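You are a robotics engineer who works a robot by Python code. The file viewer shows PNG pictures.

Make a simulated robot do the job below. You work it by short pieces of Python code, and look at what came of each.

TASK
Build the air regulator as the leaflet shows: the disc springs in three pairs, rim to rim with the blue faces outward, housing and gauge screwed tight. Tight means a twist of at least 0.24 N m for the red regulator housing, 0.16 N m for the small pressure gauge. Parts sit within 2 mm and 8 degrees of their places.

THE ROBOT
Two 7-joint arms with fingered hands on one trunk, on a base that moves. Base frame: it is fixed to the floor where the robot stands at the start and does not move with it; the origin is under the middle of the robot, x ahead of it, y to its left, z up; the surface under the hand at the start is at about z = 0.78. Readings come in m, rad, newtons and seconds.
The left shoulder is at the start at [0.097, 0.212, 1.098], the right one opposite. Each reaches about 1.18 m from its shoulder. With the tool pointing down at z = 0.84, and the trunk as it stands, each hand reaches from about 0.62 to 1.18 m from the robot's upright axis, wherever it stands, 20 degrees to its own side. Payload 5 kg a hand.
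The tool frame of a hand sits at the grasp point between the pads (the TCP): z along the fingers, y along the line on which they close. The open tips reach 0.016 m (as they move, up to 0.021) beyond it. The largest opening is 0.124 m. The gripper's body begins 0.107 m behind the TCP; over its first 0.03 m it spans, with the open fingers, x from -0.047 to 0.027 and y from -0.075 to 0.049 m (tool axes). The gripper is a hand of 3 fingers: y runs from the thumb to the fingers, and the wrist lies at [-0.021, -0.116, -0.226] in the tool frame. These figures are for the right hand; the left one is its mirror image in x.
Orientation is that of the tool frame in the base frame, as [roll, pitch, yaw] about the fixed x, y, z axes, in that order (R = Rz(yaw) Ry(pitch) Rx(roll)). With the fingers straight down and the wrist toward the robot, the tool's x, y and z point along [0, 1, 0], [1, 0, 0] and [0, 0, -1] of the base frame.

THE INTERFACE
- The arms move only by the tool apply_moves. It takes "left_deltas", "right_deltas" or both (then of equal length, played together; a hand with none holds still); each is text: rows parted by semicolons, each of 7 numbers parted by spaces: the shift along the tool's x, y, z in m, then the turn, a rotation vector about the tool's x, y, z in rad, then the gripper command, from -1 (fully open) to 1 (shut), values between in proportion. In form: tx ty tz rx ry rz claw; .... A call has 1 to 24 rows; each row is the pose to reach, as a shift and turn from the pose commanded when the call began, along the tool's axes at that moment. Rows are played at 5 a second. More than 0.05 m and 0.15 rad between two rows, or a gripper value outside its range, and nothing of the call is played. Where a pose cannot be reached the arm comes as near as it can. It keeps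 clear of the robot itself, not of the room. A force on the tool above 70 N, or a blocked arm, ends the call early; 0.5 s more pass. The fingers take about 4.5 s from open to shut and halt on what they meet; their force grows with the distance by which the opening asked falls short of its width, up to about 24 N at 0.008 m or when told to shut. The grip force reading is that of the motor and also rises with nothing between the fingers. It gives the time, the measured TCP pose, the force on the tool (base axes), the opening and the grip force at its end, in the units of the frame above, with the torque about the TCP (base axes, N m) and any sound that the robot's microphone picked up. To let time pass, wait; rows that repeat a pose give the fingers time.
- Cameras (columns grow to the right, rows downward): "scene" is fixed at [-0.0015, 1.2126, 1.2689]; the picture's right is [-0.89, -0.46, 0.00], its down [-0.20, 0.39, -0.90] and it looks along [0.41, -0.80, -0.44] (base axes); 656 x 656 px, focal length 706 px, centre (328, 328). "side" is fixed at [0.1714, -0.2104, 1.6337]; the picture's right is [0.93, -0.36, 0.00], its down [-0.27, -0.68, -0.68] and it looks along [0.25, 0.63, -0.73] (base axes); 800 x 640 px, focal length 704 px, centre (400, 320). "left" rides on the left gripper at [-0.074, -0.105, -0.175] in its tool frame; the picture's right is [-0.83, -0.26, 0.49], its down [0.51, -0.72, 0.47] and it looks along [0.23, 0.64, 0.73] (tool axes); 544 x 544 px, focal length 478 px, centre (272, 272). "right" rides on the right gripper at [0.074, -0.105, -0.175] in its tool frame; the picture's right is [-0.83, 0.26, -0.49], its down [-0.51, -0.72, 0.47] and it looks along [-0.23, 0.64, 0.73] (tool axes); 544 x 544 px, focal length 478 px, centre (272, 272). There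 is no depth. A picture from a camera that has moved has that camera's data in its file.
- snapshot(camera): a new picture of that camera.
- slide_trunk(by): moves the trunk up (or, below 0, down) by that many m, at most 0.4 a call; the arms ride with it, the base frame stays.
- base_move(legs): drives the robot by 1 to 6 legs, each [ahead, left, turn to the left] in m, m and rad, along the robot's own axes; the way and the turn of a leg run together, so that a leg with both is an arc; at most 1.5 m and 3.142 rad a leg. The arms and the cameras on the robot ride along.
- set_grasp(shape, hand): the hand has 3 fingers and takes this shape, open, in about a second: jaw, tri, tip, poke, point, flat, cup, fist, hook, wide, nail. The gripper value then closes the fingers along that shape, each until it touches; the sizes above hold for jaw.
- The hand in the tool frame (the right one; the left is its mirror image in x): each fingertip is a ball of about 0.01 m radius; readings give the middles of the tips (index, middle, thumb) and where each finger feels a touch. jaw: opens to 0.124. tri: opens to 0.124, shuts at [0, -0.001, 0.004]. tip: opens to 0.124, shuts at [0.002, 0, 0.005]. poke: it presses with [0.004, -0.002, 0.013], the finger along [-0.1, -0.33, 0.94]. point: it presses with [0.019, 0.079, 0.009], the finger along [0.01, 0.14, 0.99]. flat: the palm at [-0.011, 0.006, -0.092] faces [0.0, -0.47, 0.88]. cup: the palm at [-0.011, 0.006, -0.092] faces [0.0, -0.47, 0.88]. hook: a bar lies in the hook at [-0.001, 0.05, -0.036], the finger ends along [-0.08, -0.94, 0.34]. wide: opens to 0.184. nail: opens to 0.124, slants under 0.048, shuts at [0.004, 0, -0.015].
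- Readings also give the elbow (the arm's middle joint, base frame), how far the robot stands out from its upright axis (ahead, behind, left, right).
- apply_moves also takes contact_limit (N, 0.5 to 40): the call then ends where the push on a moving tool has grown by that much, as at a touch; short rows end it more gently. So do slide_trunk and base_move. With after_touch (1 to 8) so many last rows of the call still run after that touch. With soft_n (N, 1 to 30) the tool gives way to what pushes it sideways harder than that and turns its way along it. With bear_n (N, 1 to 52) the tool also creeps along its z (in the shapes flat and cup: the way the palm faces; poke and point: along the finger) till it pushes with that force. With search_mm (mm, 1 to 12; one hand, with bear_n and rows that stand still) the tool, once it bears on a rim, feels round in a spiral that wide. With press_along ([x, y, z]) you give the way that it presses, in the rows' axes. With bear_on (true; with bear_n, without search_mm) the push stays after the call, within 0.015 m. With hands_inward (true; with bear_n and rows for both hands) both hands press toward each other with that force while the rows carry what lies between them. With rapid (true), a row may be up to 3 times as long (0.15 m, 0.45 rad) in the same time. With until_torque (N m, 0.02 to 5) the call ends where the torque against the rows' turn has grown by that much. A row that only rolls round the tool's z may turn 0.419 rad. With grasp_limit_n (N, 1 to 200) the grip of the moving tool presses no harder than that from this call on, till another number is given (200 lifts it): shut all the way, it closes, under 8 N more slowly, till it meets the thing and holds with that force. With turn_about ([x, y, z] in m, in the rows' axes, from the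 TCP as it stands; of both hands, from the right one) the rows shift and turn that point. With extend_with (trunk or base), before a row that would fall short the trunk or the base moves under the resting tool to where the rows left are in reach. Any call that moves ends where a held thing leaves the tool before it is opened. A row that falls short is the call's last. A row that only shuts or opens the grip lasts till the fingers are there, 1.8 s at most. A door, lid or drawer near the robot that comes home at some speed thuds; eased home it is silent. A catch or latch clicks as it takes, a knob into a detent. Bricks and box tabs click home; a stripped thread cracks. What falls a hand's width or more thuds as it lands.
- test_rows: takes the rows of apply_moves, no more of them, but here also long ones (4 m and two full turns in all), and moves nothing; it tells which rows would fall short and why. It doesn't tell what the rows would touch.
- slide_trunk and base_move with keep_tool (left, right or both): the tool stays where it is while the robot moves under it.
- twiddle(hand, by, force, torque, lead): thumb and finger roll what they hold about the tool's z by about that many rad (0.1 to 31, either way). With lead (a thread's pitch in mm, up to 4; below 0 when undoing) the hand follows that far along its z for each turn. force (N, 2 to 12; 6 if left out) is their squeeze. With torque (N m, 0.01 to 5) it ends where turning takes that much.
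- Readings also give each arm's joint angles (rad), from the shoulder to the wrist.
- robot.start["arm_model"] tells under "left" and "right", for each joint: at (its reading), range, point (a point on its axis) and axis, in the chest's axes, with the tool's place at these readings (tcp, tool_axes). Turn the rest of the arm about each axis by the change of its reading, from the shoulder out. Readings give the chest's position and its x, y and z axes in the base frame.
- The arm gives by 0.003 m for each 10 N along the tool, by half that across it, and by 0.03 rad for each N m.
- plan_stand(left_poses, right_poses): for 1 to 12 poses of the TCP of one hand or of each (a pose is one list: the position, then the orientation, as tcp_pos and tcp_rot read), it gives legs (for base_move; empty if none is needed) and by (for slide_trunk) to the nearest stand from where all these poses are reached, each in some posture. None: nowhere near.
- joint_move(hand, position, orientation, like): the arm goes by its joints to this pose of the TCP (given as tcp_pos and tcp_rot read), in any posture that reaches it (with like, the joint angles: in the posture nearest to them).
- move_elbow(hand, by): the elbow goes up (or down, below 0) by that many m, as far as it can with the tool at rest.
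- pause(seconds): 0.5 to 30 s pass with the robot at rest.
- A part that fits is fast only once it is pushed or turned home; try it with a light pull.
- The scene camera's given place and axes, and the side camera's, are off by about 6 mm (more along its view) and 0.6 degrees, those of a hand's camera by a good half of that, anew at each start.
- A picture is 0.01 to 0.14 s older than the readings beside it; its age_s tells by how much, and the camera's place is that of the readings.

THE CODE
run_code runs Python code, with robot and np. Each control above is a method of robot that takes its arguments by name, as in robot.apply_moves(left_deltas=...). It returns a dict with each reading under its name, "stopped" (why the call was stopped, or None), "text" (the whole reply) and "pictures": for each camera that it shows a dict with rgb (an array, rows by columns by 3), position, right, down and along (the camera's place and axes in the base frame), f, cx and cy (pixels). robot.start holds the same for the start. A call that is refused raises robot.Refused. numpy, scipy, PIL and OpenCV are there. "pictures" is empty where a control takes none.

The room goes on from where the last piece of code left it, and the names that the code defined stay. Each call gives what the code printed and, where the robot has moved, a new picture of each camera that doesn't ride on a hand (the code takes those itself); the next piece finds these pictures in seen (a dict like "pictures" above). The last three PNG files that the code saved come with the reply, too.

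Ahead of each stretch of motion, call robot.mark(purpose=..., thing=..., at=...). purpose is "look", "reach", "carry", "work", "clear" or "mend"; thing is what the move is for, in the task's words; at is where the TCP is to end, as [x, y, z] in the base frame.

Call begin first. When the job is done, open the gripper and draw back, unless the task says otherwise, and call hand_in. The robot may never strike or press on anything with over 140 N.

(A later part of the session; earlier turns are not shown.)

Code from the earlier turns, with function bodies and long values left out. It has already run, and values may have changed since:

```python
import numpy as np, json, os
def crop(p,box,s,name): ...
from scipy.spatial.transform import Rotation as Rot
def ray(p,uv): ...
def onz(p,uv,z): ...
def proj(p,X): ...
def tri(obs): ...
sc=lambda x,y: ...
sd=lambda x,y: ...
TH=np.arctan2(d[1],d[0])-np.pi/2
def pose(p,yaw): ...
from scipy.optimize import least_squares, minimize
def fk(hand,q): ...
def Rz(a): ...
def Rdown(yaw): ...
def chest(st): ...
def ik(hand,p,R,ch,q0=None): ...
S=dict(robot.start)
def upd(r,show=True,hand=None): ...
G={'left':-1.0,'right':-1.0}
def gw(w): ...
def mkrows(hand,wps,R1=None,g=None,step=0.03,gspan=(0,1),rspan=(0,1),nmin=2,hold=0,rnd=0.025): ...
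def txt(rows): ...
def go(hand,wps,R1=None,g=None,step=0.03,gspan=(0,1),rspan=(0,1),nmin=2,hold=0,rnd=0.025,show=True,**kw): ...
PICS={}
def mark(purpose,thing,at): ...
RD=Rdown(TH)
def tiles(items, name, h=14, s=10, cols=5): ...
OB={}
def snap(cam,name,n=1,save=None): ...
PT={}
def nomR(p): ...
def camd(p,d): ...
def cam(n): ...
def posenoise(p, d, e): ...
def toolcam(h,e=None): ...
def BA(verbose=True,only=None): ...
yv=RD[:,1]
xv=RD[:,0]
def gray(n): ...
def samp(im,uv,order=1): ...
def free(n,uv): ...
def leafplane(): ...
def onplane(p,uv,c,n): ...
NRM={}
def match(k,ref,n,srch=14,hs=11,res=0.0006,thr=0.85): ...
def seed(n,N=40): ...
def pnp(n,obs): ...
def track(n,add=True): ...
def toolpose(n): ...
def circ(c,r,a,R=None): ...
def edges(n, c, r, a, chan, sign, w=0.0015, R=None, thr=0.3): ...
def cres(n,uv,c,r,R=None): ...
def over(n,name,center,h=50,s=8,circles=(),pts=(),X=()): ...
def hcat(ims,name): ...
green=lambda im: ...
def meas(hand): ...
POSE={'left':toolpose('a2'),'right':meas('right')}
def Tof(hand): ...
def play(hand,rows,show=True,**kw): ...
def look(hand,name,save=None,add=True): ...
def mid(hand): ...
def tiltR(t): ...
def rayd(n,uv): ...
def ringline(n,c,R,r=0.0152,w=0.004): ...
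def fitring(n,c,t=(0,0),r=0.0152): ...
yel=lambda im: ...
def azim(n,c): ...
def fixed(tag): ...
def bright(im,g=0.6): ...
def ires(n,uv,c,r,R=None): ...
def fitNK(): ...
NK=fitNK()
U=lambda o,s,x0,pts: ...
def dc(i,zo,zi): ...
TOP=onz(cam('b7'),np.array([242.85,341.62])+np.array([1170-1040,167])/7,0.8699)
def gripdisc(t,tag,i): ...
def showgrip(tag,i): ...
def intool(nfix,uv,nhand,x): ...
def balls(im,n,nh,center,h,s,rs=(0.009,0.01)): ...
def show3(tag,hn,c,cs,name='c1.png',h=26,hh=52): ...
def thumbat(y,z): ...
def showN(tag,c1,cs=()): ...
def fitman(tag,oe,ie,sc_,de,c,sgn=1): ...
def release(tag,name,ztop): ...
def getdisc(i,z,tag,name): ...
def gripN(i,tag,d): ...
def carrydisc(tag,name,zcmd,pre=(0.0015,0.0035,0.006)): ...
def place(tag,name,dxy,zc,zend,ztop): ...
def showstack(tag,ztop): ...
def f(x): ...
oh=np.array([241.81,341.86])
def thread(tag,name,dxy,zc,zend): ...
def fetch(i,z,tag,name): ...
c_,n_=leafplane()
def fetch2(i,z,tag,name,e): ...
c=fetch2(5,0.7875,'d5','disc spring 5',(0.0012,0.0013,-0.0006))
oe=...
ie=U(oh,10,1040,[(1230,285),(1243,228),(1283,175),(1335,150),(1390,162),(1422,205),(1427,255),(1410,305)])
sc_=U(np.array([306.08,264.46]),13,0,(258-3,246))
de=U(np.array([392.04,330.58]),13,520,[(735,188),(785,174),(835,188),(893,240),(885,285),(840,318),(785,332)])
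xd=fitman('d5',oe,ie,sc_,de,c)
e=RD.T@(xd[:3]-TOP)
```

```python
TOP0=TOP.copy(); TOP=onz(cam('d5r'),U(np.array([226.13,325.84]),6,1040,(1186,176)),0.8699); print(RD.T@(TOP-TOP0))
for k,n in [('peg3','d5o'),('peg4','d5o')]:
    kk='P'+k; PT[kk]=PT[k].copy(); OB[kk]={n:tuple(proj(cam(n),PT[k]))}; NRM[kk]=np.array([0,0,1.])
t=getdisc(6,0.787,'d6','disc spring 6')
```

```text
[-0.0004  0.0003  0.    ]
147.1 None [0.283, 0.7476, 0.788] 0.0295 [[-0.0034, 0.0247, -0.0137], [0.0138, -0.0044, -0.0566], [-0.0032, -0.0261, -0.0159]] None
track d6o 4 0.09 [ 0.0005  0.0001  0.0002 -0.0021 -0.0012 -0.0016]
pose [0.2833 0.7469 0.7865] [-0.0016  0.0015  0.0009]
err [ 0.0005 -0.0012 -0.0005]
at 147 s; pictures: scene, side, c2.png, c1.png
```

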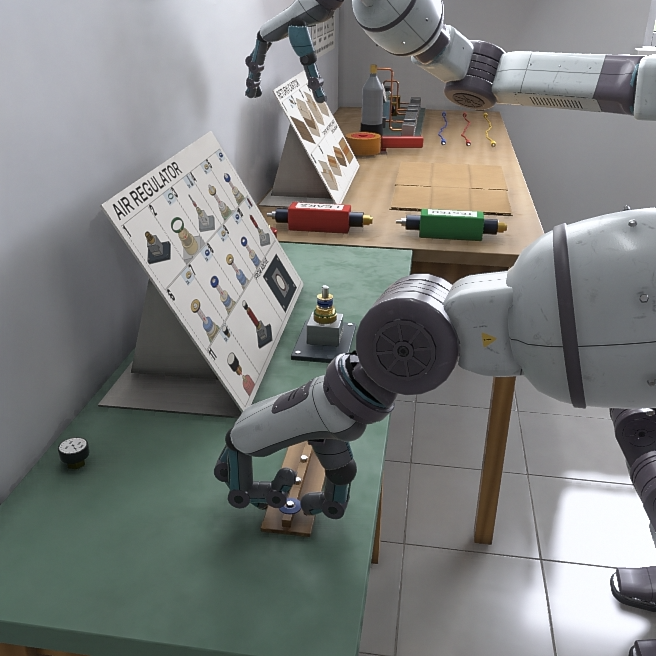

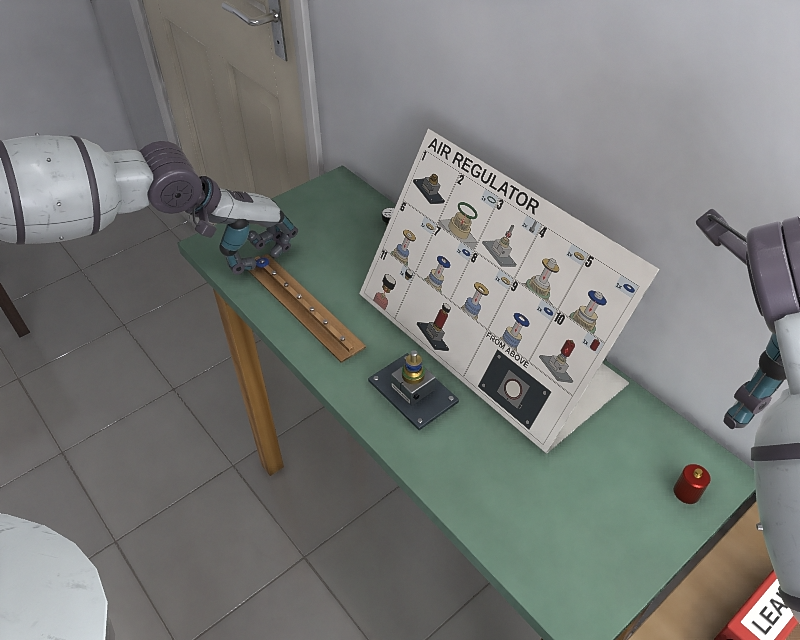

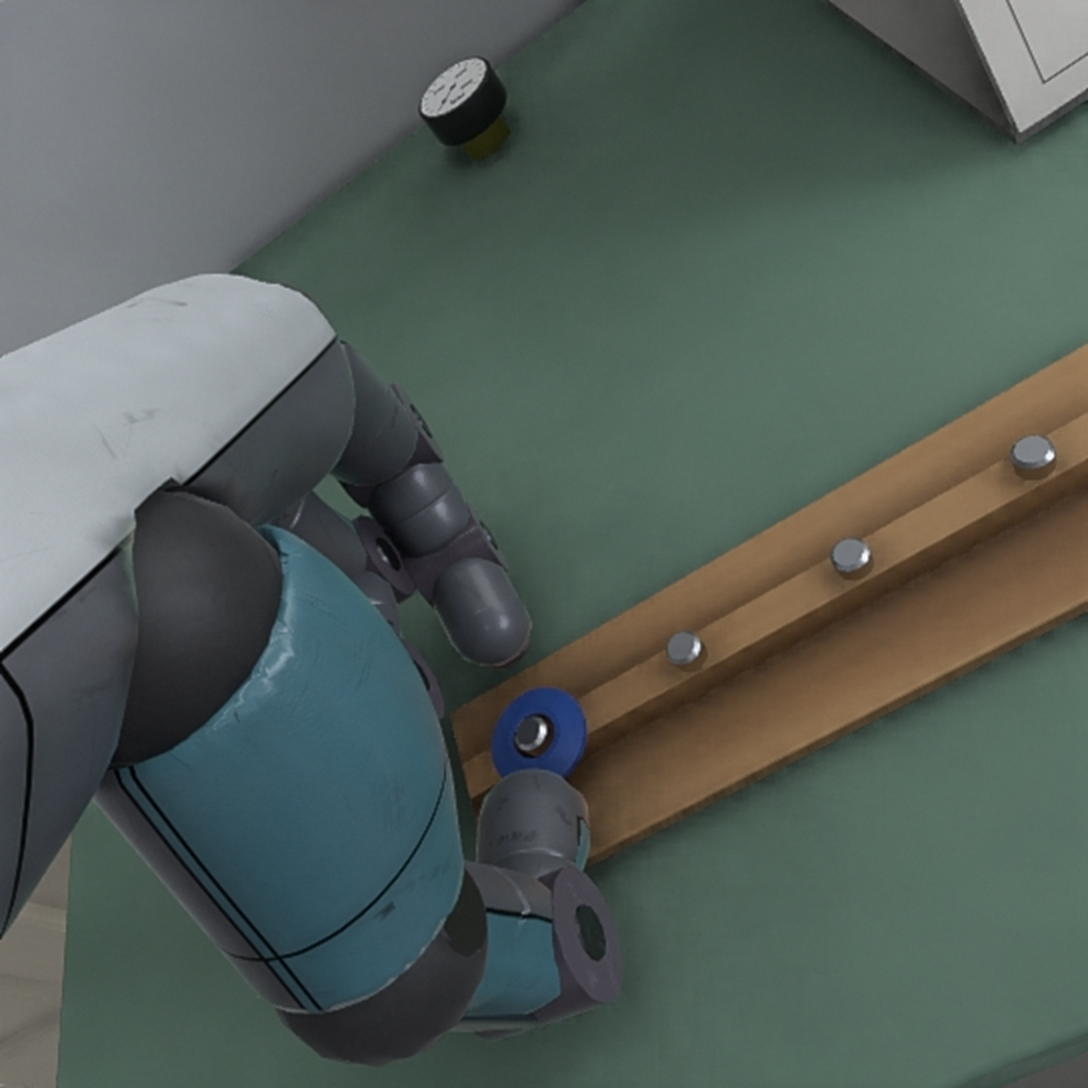

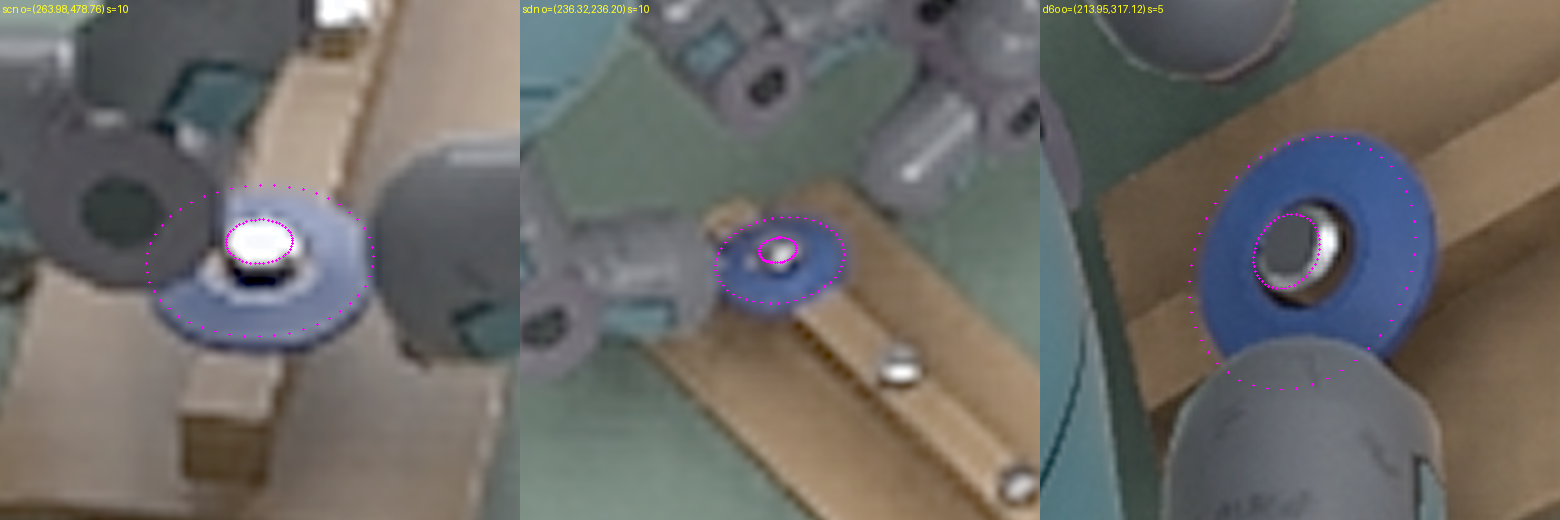

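```python
HELD=np.array([-0.0045,-0.0016,-0.0063])
c=fetch2(6,0.787,'d6','disc spring 6',(0.0,-0.001,-0.0004))
```

```text
clock: 148.8
left_tcp_pos: [0.2816, 0.7462, 0.7886]
left_tcp_rot: [3.139, -0.004, 1.889]
left_ft_force: [0.4, 1.3, 0.9]
left_moment: [-0.04, 0.01, -0.01]
left_gripper_width: 0.0125
left_gripper_force: 4.1
left_shape: nail
left_fingertips: [[-0.006, 0.014, -0.0144], [0.0125, -0.0047, -0.0643], [-0.0028, -0.0199, -0.0168]]
left_touch: [[-0.0037, 0.0079, -0.0061], -, [-0.0064, -0.0133, -0.0082]]
left_joint angles: [-0.168, 1.665, 0.543, 1.644, 1.503, -0.681, 0.188]
left_elbow: [-0.2489, 0.6118, 1.1191]
left joints allow a turn about the tool's z of: [2.793, -2.967]
pred [0.2824 0.7466 0.7869] stopped None
track d6g 4 0.05 [ 0.0003 -0.0008 -0.0001 -0.0013 -0.0009 -0.0019]
pose [0.282  0.7463 0.788 ] [-0.0014  0.0013  0.0003]
Traceback (most recent call last):
  File "code78", line 3, in <module>
    c=fetch2(6,0.787,'d6','disc spring 6',(0.0,-0.001,-0.0004))
  File "code75", line 5, in fetch2
    return carrydisc(tag,name,z,pre=(0.002,0.0045,0.0075))
  File "code60", line 9, in carrydisc
    r=play('left',rows)
  File "code14", line 6, in play
    r=robot.apply_moves(**{hand+'_deltas':txt(rows)},**kw); G[hand]=float(rows[-1][6]); upd(r,show,hand)
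Refused: the rows must be a list of 1 to 24 entries
at 149 s; pictures: scene, side, c3.png
```

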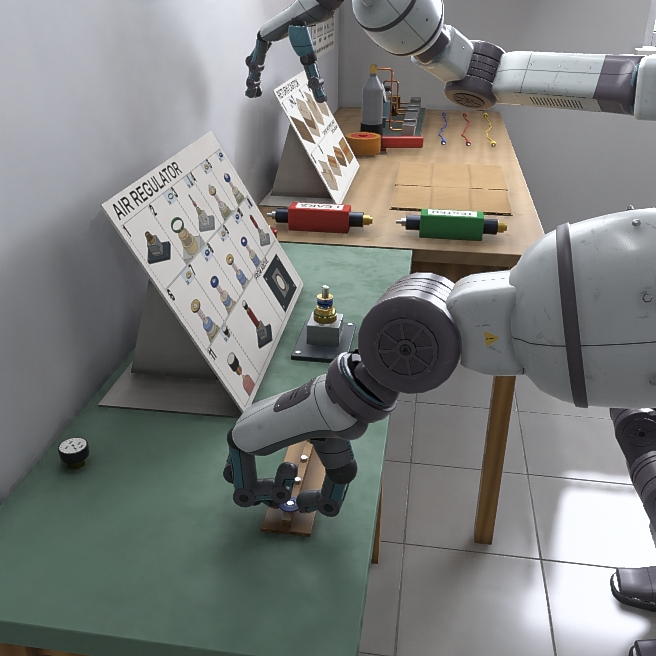

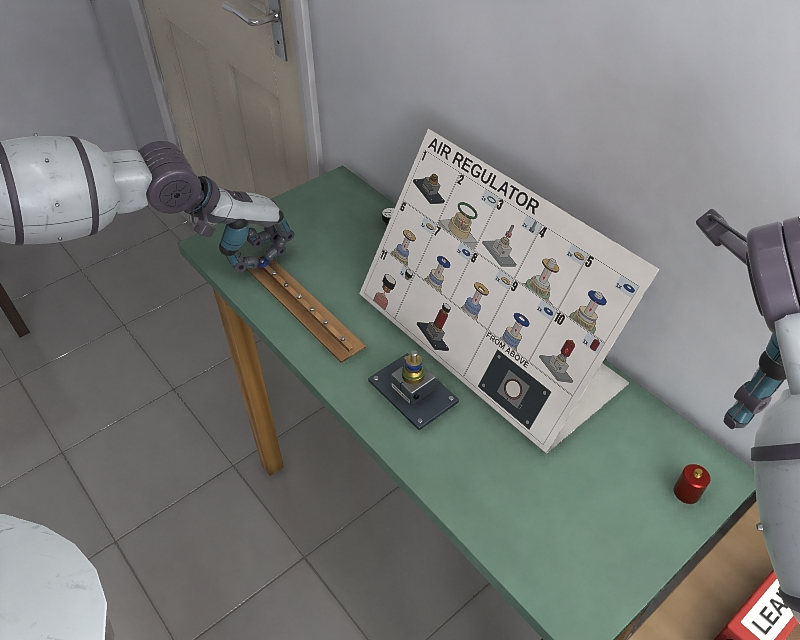

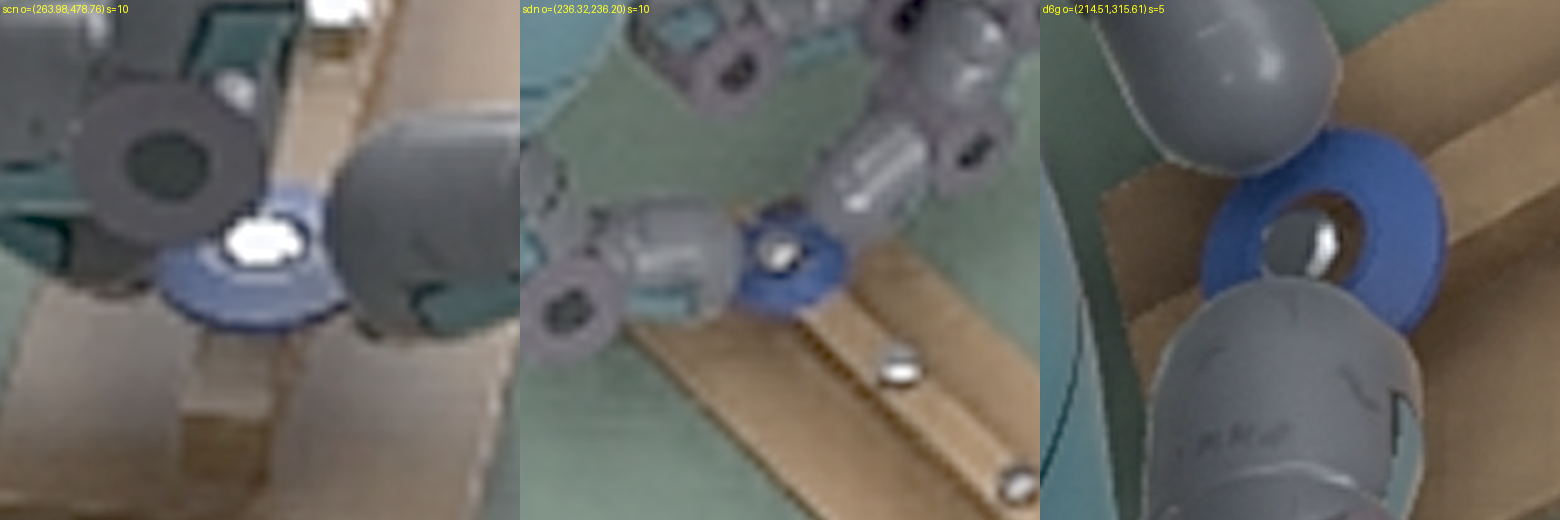

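```python
HELD=np.array([-0.0055,-0.0016,-0.0066]); t=TOP+[0,0,0.0058]-RD@HELD
mark('carry','disc spring 6',t-[0,0,0.018])
r=play('left',[[0.0002,0.0003,-z,0,0,0,1] for z in (0.0015,0.003)],show=False); print(r['stopped'],r['left_gripper_width'],r['left_ft_force'])
snap('left','d6l')
def bluec(n):
    im=PICS[n]['rgb'].astype(float)[330:385,235:310]; m=(im[...,2]-im[...,0])>45; v,u=np.nonzero(m); return np.array([u.mean(),v.mean(),m.sum()])
print(bluec('d6g'),bluec('d6l'),bluec('d4g'),bluec('d4p'))
def hover(tag):
    look('left',tag+'p',add=False); fixed(tag)
    p,R=POSE['left']; c=p+R@HELD; cs=[(c,0.0113),(TOP,0.0031)]; print(RD.T@(c-TOP))
    hcat([bright(over('sc'+tag,None,c,20,13,cs),0.8),bright(over('sd'+tag,None,c,20,13,cs)),bright(over(tag+'p',None,c,26,10,cs),0.7)],'c1.png'); return c
if not r['stopped'] and abs(bluec('d6g')-bluec('d6l'))[:2].max()<1.2:
    p0=POSE['left'][0]; rows=mkrows('left',[np.r_[p0[:2],0.875],t+[0,0,0.02],t],RD,None,step=0.03,rspan=(0.15,0.85))
    r=play('left',[np.array([0,0,-0.003,0,0,0,1])]+rows); c=hover('d6')
else: hcat([bright(over(n,None,(268,365),37,7),0.7) for n in ['d6g','d6l']],'c2.png')
```

```text
None 0.0116 [-0.1, 0.1, 0.1]
[ 44.358   29.8474 662.    ] [ 43.3604  30.046  652.    ] [ 44.567   29.7428 552.    ] [ 44.0812  29.9893 653.    ]
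clock: 154.6
left_tcp_pos: [0.4266, 0.3961, 0.8703]
left_tcp_rot: [-3.136, -0.001, 1.888]
left_ft_force: [0.4, 0.9, 0.1]
left_moment: [-0.03, -0.01, 0.0]
left_gripper_width: 0.0116
left_gripper_force: 4.4
left_shape: nail
left_fingertips: [[-0.0051, 0.0149, -0.014], [0.013, -0.004, -0.066], [-0.0026, -0.0192, -0.0162]]
left_touch: [[-0.0035, 0.0082, -0.0074], -, [-0.0066, -0.0132, -0.0083]]
left_joint angles: [-0.291, 2.162, 0.752, 2.079, 1.114, -0.881, 1.257]
left_elbow: [-0.0516, 0.5826, 1.254]
left joints allow a turn about the tool's z of: [3.84, -2.094]
pred [0.4266 0.3962 0.8691] stopped None
track d6p 31 0.05 [-0.0015  0.0012 -0.0006  0.0012  0.0016  0.0009]
pose [0.4264 0.3971 0.8697] [0.0041 0.0008 0.0026]
[ 0.0009  0.0001 -0.0064]
at 155 s; pictures: scene, side, c1.png
```

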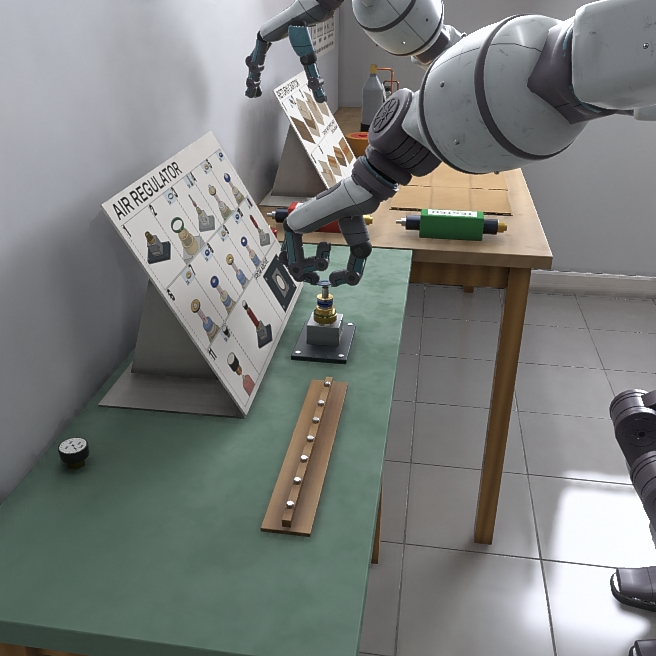

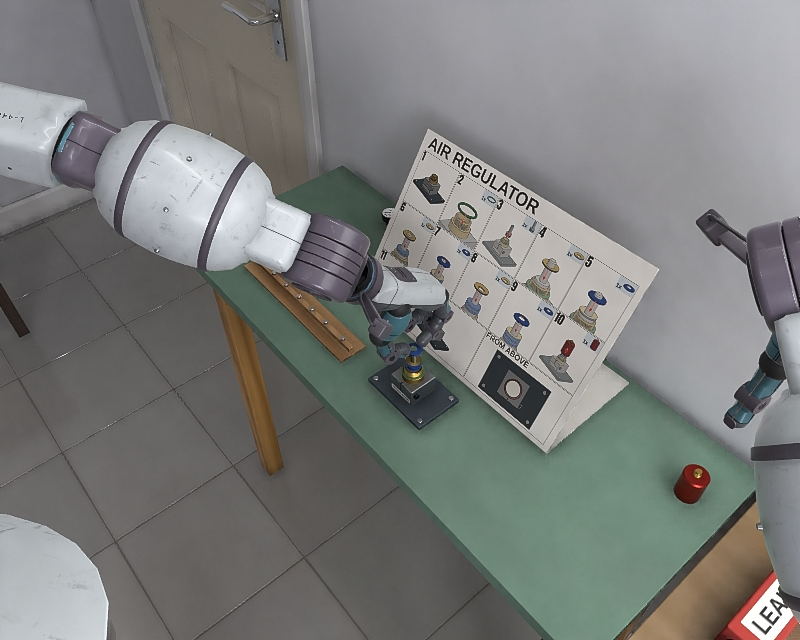

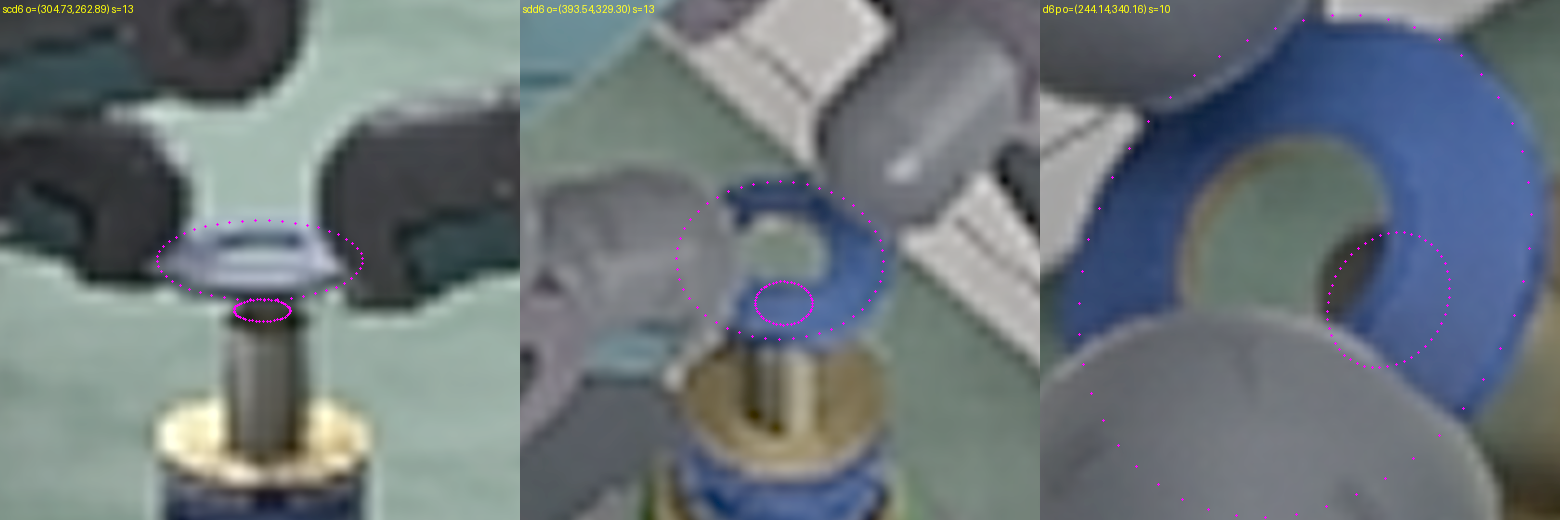

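```python
oh=np.array([244.14,340.16])
oe=U(oh,10,1040,[(1060,345),(1061,290),(1078,225),(1108,165),(1145,118),(1330,20),(1400,20)])
ne=U(oh,10,1040,[(1505,85),(1537,150),(1546,220),(1535,295),(1505,365),(1470,412)])
ie=U(oh,10,1040,[(1178,300),(1177,255),(1198,195),(1245,147),(1300,131),(1355,147),(1386,190),(1389,240),(1372,290),(1345,325)])
sc_=U(np.array([304.73,262.89]),13,0,(259-3,260)); de=U(np.array([393.54,329.30]),13,520,[(725,187),(775,177),(825,190),(890,250),(885,298),(840,335),(790,346)])
def f(x):
    R=tiltR(x[3:5]); a=R[:,2]; b=x[:3]
    return np.r_[ires('d6p',oe,b,x[5],R),ires('d6p',ne,b-a*0.0012,x[5],R),ires('d6p',ie,b+a*0.0012,0.005,R),(proj(cam('scd6'),b)-sc_)*2,ires('sdd6',de,b-a*0.0006,x[5]+0.0003,R)*0.7]
s=least_squares(f,np.r_[c,0,0,0.0113],x_scale=[.001]*3+[.05]*2+[.001]); xd=s.x; R=tiltR(xd[3:5]); print(xd,s.fun.round(1))
print(RD.T@(xd[:3]-TOP),RD.T@R[:,2],np.degrees(np.arccos(R[2,2])))
```

```text
[0.427  0.3915 0.8764 0.0841 0.0809 0.0114] [-0.5 -0.2  0.2  0.3  0.5  0.3 -0.2 -0.6 -0.1  0.2  0.2  0.1  0.1 -0.8 -0.3 -0.3 -0.6 -0.4 -0.2 -0.1 -0.2 -0.5 -0.8  0.  -0.1  0.1  0.   0.1 -0.2 -0.2  0.1
  0. ]
[ 0.001   0.0005 -0.0065] [-0.105   0.0502 -0.9932] 6.6856222715720115
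at 155 s; pictures: none, as the robot has not moved
```

```python
p,R0=POSE['left']; HELD=R0.T@(xd[:3]-p); Rt=tiltR(-0.85*xd[3:5])@R0
t=TOP+[0,0,0.0042]-Rt@HELD
r=go('left',[t],Rt,None,nmin=3,show=False); print(r['stopped'],r['left_gripper_width'])
c=hover('d6')
```

```text
None 0.0116
track d6p 32 0.06 [ 0.0004 -0.0012 -0.0005 -0.0003 -0.      0.0001]
pose [0.4262 0.3952 0.8669] [-0.0428 -0.0915  0.0039]
[-0.0001 -0.0005 -0.0041]
at 156 s; pictures: scene, side, c1.png
```

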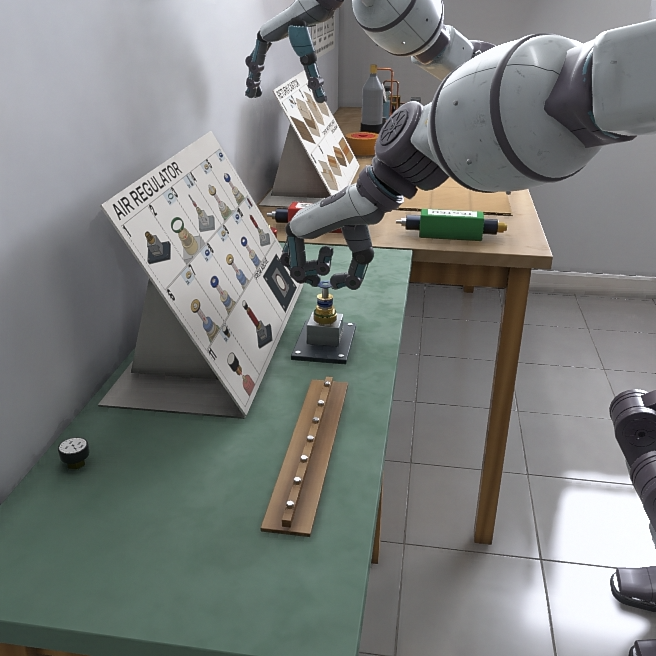

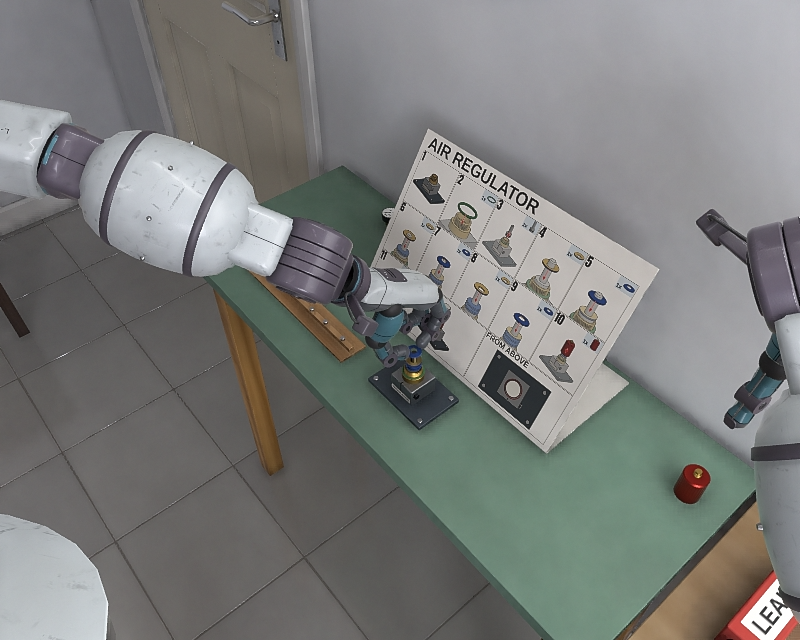

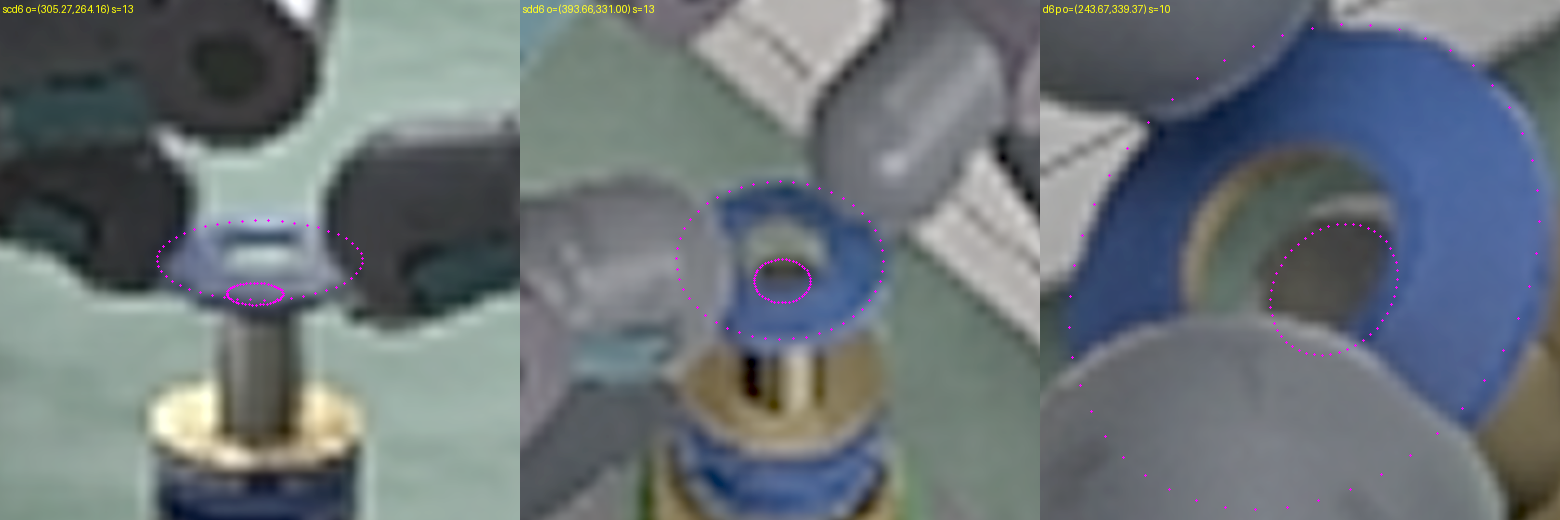

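```python
place('d6','disc spring 6',(0.0001,0.0004),c[2],0.857,0.855)
```

```text
clock: 157.6
left_tcp_pos: [0.4272, 0.3952, 0.851]
left_tcp_rot: [3.1, 0.089, 1.886]
left_ft_force: [0.8, -0.1, -0.7]
left_moment: [0.0, 0.03, -0.02]
left_gripper_width: 0.0116
left_gripper_force: 4.2
left_shape: nail
left_fingertips: [[-0.0051, 0.0149, -0.014], [0.013, -0.004, -0.066], [-0.0026, -0.0192, -0.0162]]
left_touch: [[-0.0027, 0.0078, -0.0072], -, [-0.0067, -0.0124, -0.0083]]
left_joint angles: [-0.34, 2.103, 0.754, 2.094, 1.011, -0.792, 1.33]
left_elbow: [-0.0663, 0.593, 1.2264]
left joints allow a turn about the tool's z of: [0.524, -2.094]
pred [0.4266 0.3954 0.8499] stopped None
track d6t 32 0.06 [-0.0006 -0.0003  0.0008  0.0003  0.0001 -0.002 ]
pose [0.4268 0.3957 0.8499] [-0.0437 -0.0908  0.0035]
ok True
159.2 0.031 [[-0.0039, 0.025, -0.0151], [0.0128, -0.0037, -0.058], [-0.0019, -0.0261, -0.0163]] None []
track d6r 32 0.06 [-0.0006 -0.0003  0.0007  0.0003  0.0002 -0.002 ]
pose [0.4266 0.3957 0.85  ] [-0.0434 -0.091   0.0036]
at 159 s; pictures: scene, side, c2.png, c1.png
```

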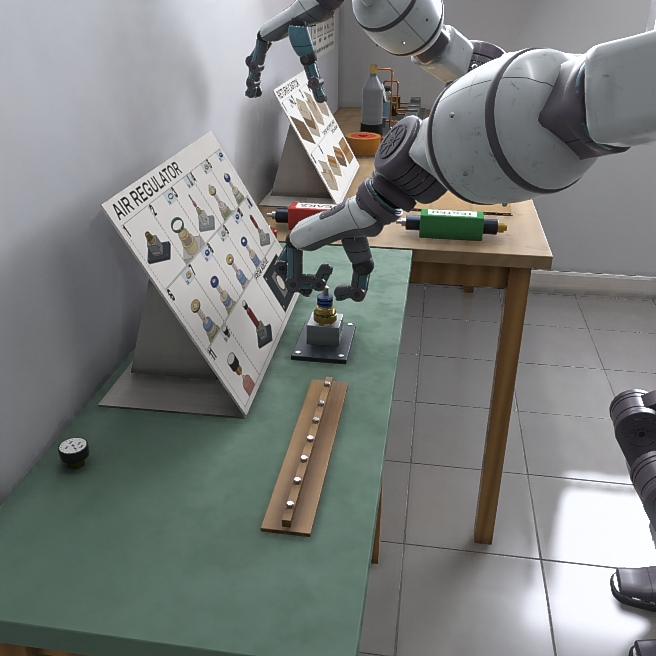

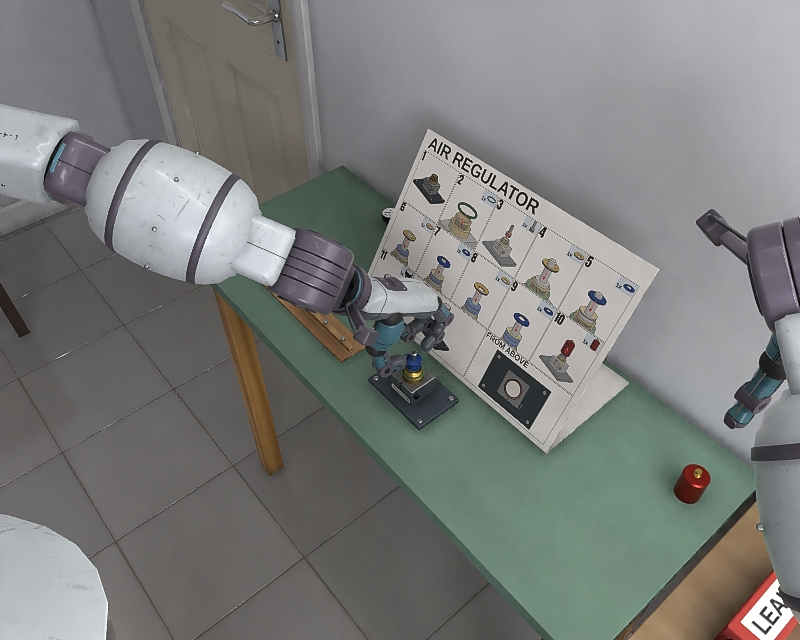

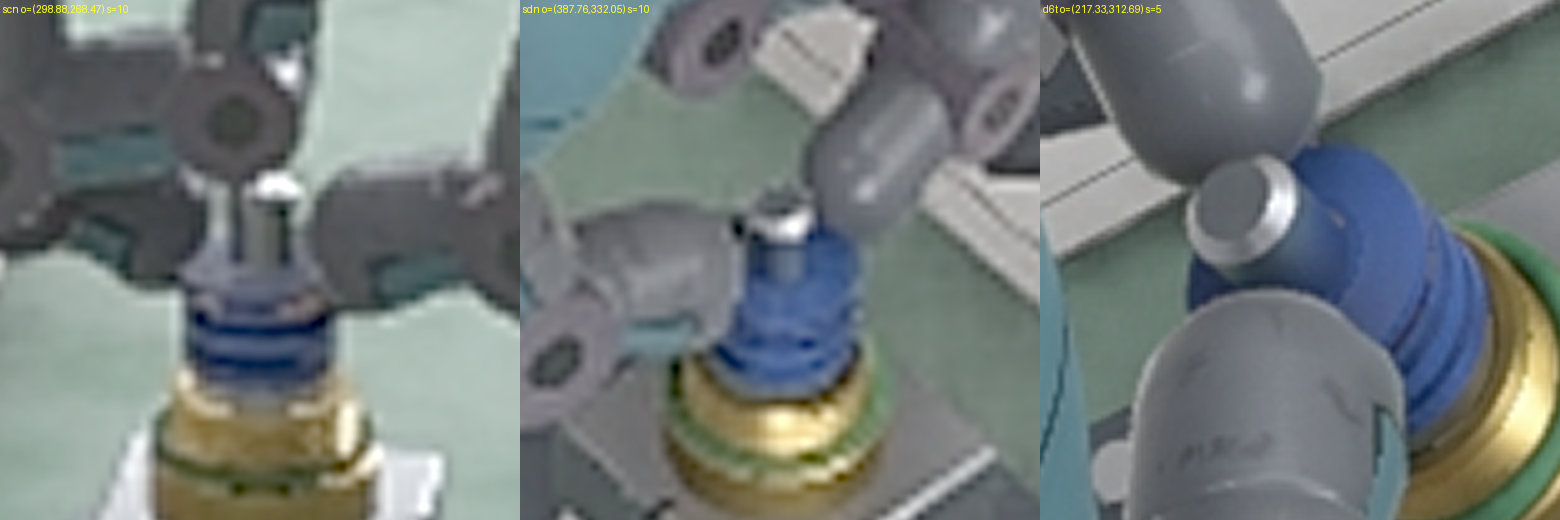

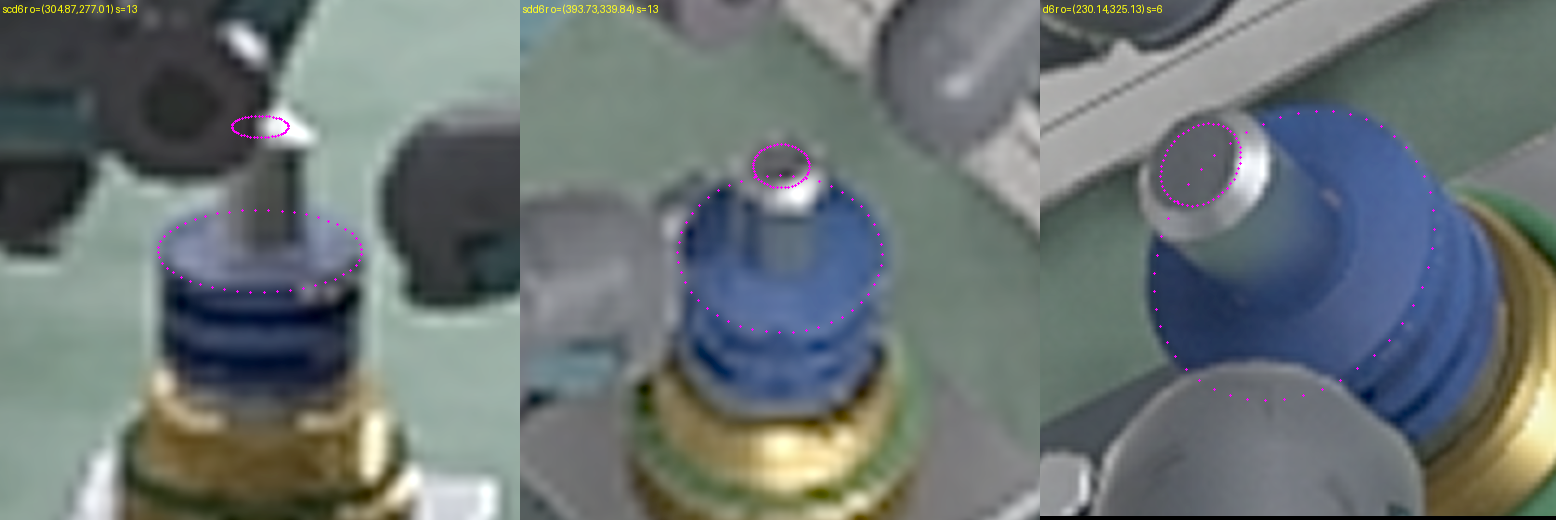

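```python
uvz=lambda X:np.array([X@yv,X@xv,X[2]])
crop(PICS['sdd6r'],(100,0,420,260),4,'c1.png')
print('bench corner',uvz(PT['tcorner']),uvz(onz(cam('sd1'),(764,481),0.779)))
OB['gauge']['d6o']=(226.0,43.5); OB['gauge']['d5o']=(186,72.3)
gz,e=tri([(cam(n),uv) for n,uv in OB['gauge'].items()]); print(gz,e,uvz(gz))
OB['gauge'].pop('d6o'); OB['gauge'].pop('d5o')
cs=[(gz,0.014),(gz-[0,0,0.013],0.014),(np.r_[gz[:2],0.779],0.008)]
hcat([bright(over(n,None,gz-[0,0,0.01],h,260/h,cs),0.6) for n,h in [('sc1',26),('b1',37),('d6o',37)]],'c2.png')
hs=PT['stud']; print(hs,uvz(hs)); cs=[(hs,0.004),(hs-[0,0,0.008],0.0165),(np.r_[hs[:2],0.779],0.0165)]
snap('right','r1')
hcat([bright(over(n,None,hs-[0,0,0.025],h,260/h,cs),0.7) for n,h in [('sdd6r',30),('r0',40),('r1',40)]],'c3.png')
```

```text
bench corner [0.8048 0.7829 0.7737] [ 0.7958 -0.1875  0.779 ]
[0.537  0.7784 0.8036] [0.0002, 0.0004, 0.0003, 0.0004] [0.7547 0.5699 0.8036]
[0.703  0.0957 0.8352] [ 0.6974 -0.1304  0.8352]
at 159 s; pictures: c1.png, c2.png, c3.png
```

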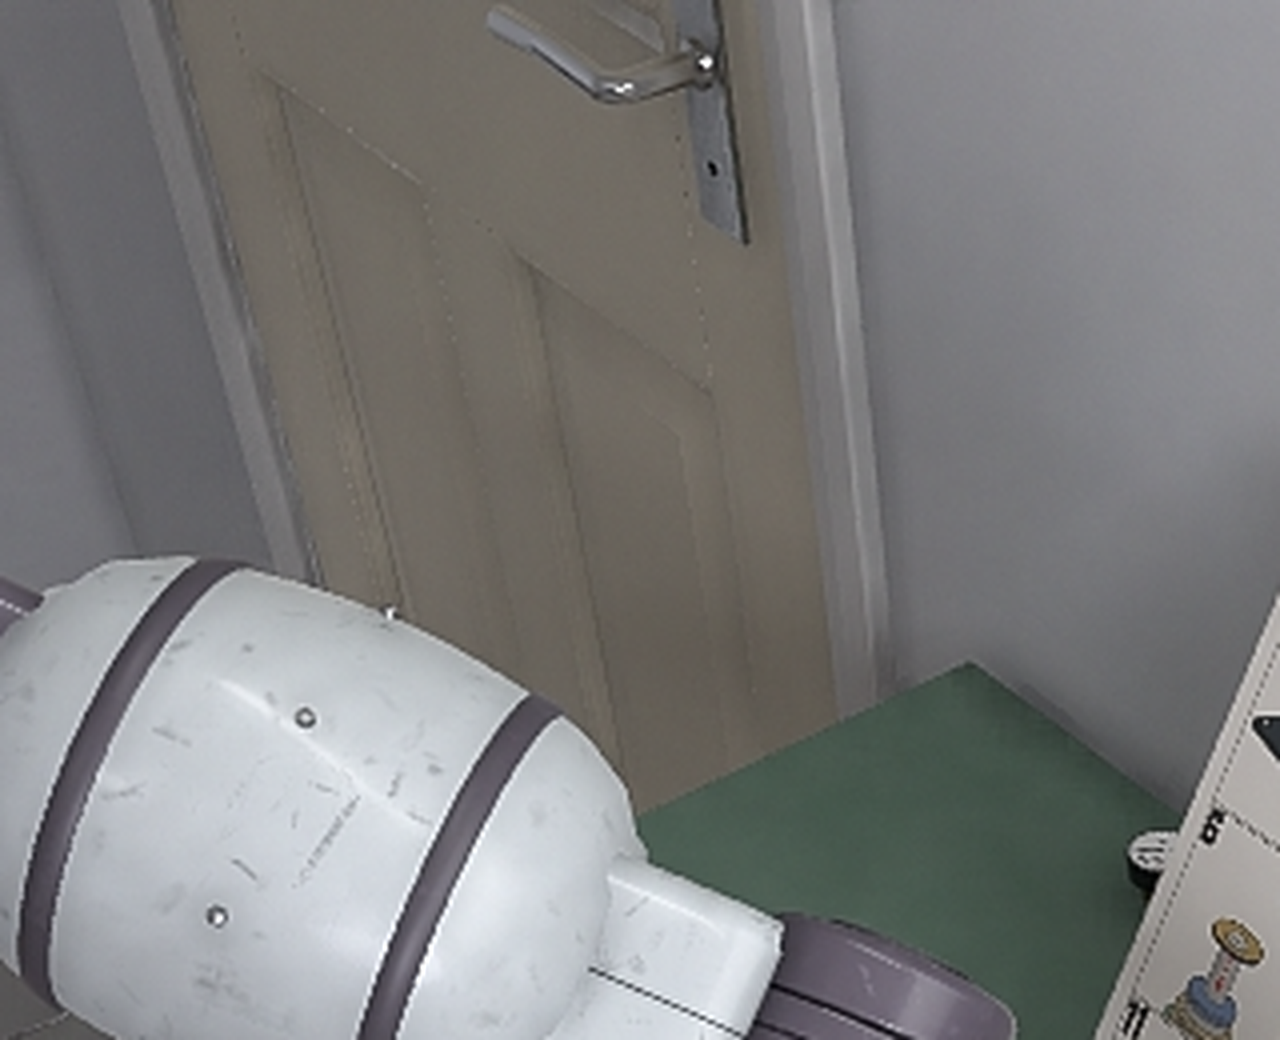

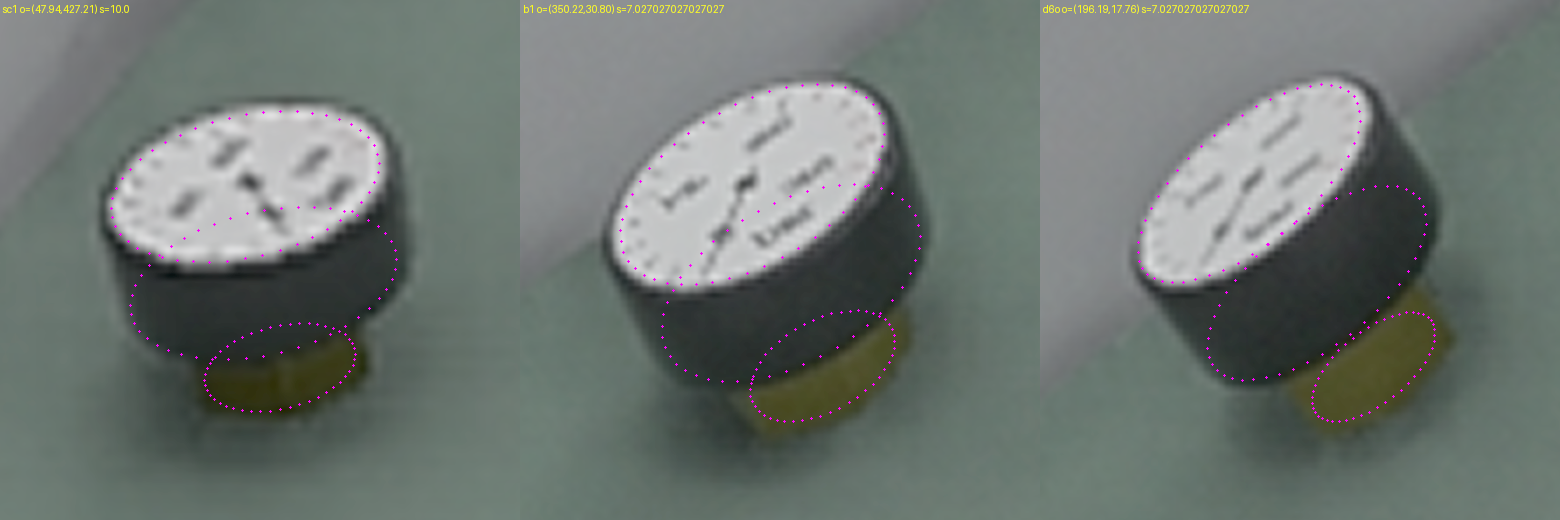

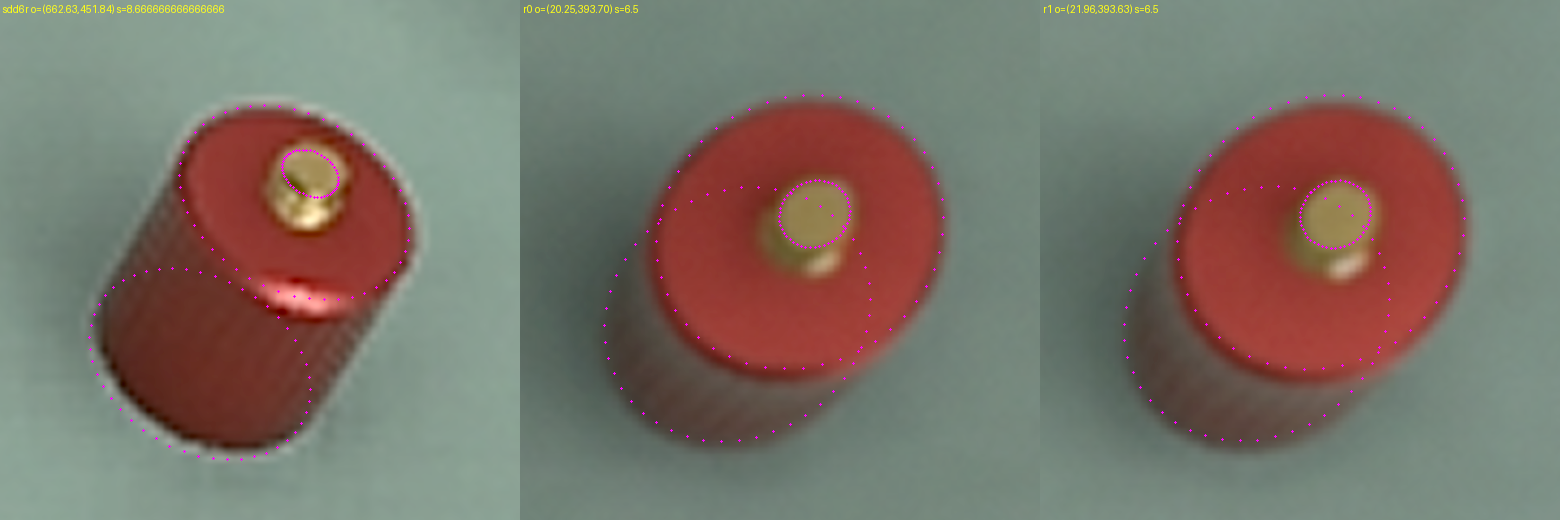

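```python
for uv in [(143,182),(186,221)]: print(uvz(onz(cam('sd1'),uv,0)))
crop(PICS['sdd1'],(90,120,230,250),6,'c1.png') if False else None
print('leaf TL',uvz(tri([(cam('sc1'),(101,204)),(cam('sd1'),(428,129))])[0]),'base back-left',uvz(onz(cam('sc1'),(99,406),0.78)),'TR',uvz(onplane(cam('sd1'),(659,269),*leafplane())),'base back-right',uvz(onz(cam('sd1'),(629,383),0.78)))
W=lambda u,v,z:u*yv+v*xv+np.array([0,0,z])
def longrows(hand,poses):
    p0,R0=POSE[hand]; return txt([np.r_[R0.T@(np.array(p)-p0),Rot.from_matrix(R0.T@R).as_rotvec(),G[hand]] for p,R in poses])
for yaw in [TH,TH-0.4,TH+0.3]:
    print('L',yaw,robot.test_rows(left_deltas=longrows('left',[(W(0.53,0.3,0.9),RD),(W(0.55,0.57,0.88),Rdown(yaw)),(gz,Rdown(yaw))]))['text'])
POSE['right']=meas('right')
for y1,y2 in [(TH,TH),(TH,TH+0.3),(TH,TH+0.6)]:
    print('R',robot.test_rows(right_deltas=longrows('right',[(np.r_[hs[:2],0.818],Rdown(y1)),(np.r_[hs[:2],0.9],Rdown(y1)),(W(0.54,-0.03,0.93),Rdown(y2)),(NK+[0,0,0.09],Rdown(y2)),(NK+[0,0,0.03],Rdown(y2))]))['text'])
ch=(np.array(S['chest position']),np.array(S['chest axes']).T)
for y in [TH,TH+0.3,TH+0.6]: print(ik('right',NK+[0,0,0.04],Rdown(y),ch,S['right_joint angles'])[0:3])
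for y in [TH-0.4,TH]: print(ik('left',gz,Rdown(y),ch,S['left_joint angles'])[0:3])
```

```text
[0.774  2.1329 0.    ]
[0.7873 1.8088 0.    ]
leaf TL [0.7405 0.4537 1.0435] base back-left [0.7814 0.455  0.78  ] TR [0.7479 0.0339 1.0442] base back-right [0.7907 0.0361 0.78  ]
L 0.32019132868975175 every row is in reach
left fingertips at the last pose, as now bent (base frame): [[0.562, 0.782, 0.819], [0.529, 0.789, 0.861], [0.513, 0.768, 0.82]]
L -0.07980867131024827 every row is in reach
left fingertips at the last pose, as now bent (base frame): [[0.562, 0.772, 0.819], [0.534, 0.791, 0.861], [0.511, 0.778, 0.82]]
L 0.6201913286897518 every row is in reach
left fingertips at the last pose, as now bent (base frame): [[0.56, 0.789, 0.819], [0.526, 0.786, 0.861], [0.517, 0.761, 0.82]]
R right hand would fall short: row 4, 5 (row 4: the arm would meet the other arm; short by 0.056 m and 0.0 rad; the last pose is in reach with the trunk moved by -0.15 m; with extend_with the robot looks for a place from which the rows are in reach)
right fingertips at the last pose, as now bent (base frame): [[0.491, 0.42, 0.866], [0.5, 0.397, 0.865], [0.358, 0.367, 0.868]]
R right hand would fall short: row 4, 5 (row 4: the arm would meet the other arm; short by 0.023 m and 0.0 rad; the last pose is in reach with the trunk moved by -0.1 m; with extend_with the robot looks for a place from which the rows are in reach)
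right fingertips at the last pose, as now bent (base frame): [[0.479, 0.438, 0.866], [0.494, 0.418, 0.865], [0.368, 0.348, 0.868]]
R right hand would fall short: row 5 (row 5: the arm would meet the other arm; short by 0.034 m and 0.0 rad; the last pose is in reach with the trunk moved by -0.05 m; with extend_with the robot looks for a place from which the rows are in reach)
right fingertips at the last pose, as now bent (base frame): [[0.462, 0.451, 0.866], [0.483, 0.437, 0.865], [0.383, 0.332, 0.868]]
(array([ 2.3184,  0.042 , -1.6931,  1.6091,  1.0434, -1.4648,  1.6313]), np.float64(5.490908515217081e-05), array([0.6487, 0.4434, 0.8726, 0.9042, 1.8189, 0.5423, 1.3707]))
(array([ 2.2217,  0.1156, -1.5887,  1.6496,  0.9784, -1.3583,  1.3103]), np.float64(2.6938789000759792e-05), array([0.7453, 0.517 , 0.977 , 0.8637, 1.884 , 0.6488, 1.6917]))
(array([ 2.1371,  0.1658, -1.4924,  1.6512,  1.0081, -1.2431,  0.9526]), np.float64(1.454279593950904e-05), array([0.8299, 0.5672, 1.0732, 0.8621, 1.8542, 0.7641, 2.0493]))
(array([-0.8707,  2.3094,  1.1099,  0.6881,  2.3837, -0.8597, -0.8119]), np.float64(0.0004869308771468284), array([0.2812, 0.2563, 1.4557, 0.6531, 0.4786, 1.1475, 2.1901]))
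(array([-0.754 ,  2.2548,  0.9586,  0.934 ,  2.0064, -0.6414, -0.0805]), np.float64(0.0001720062883360078), array([0.3979, 0.3108, 1.6071, 0.8991, 0.856 , 1.3658, 2.9214]))
at 159 s; pictures: scene, side
```

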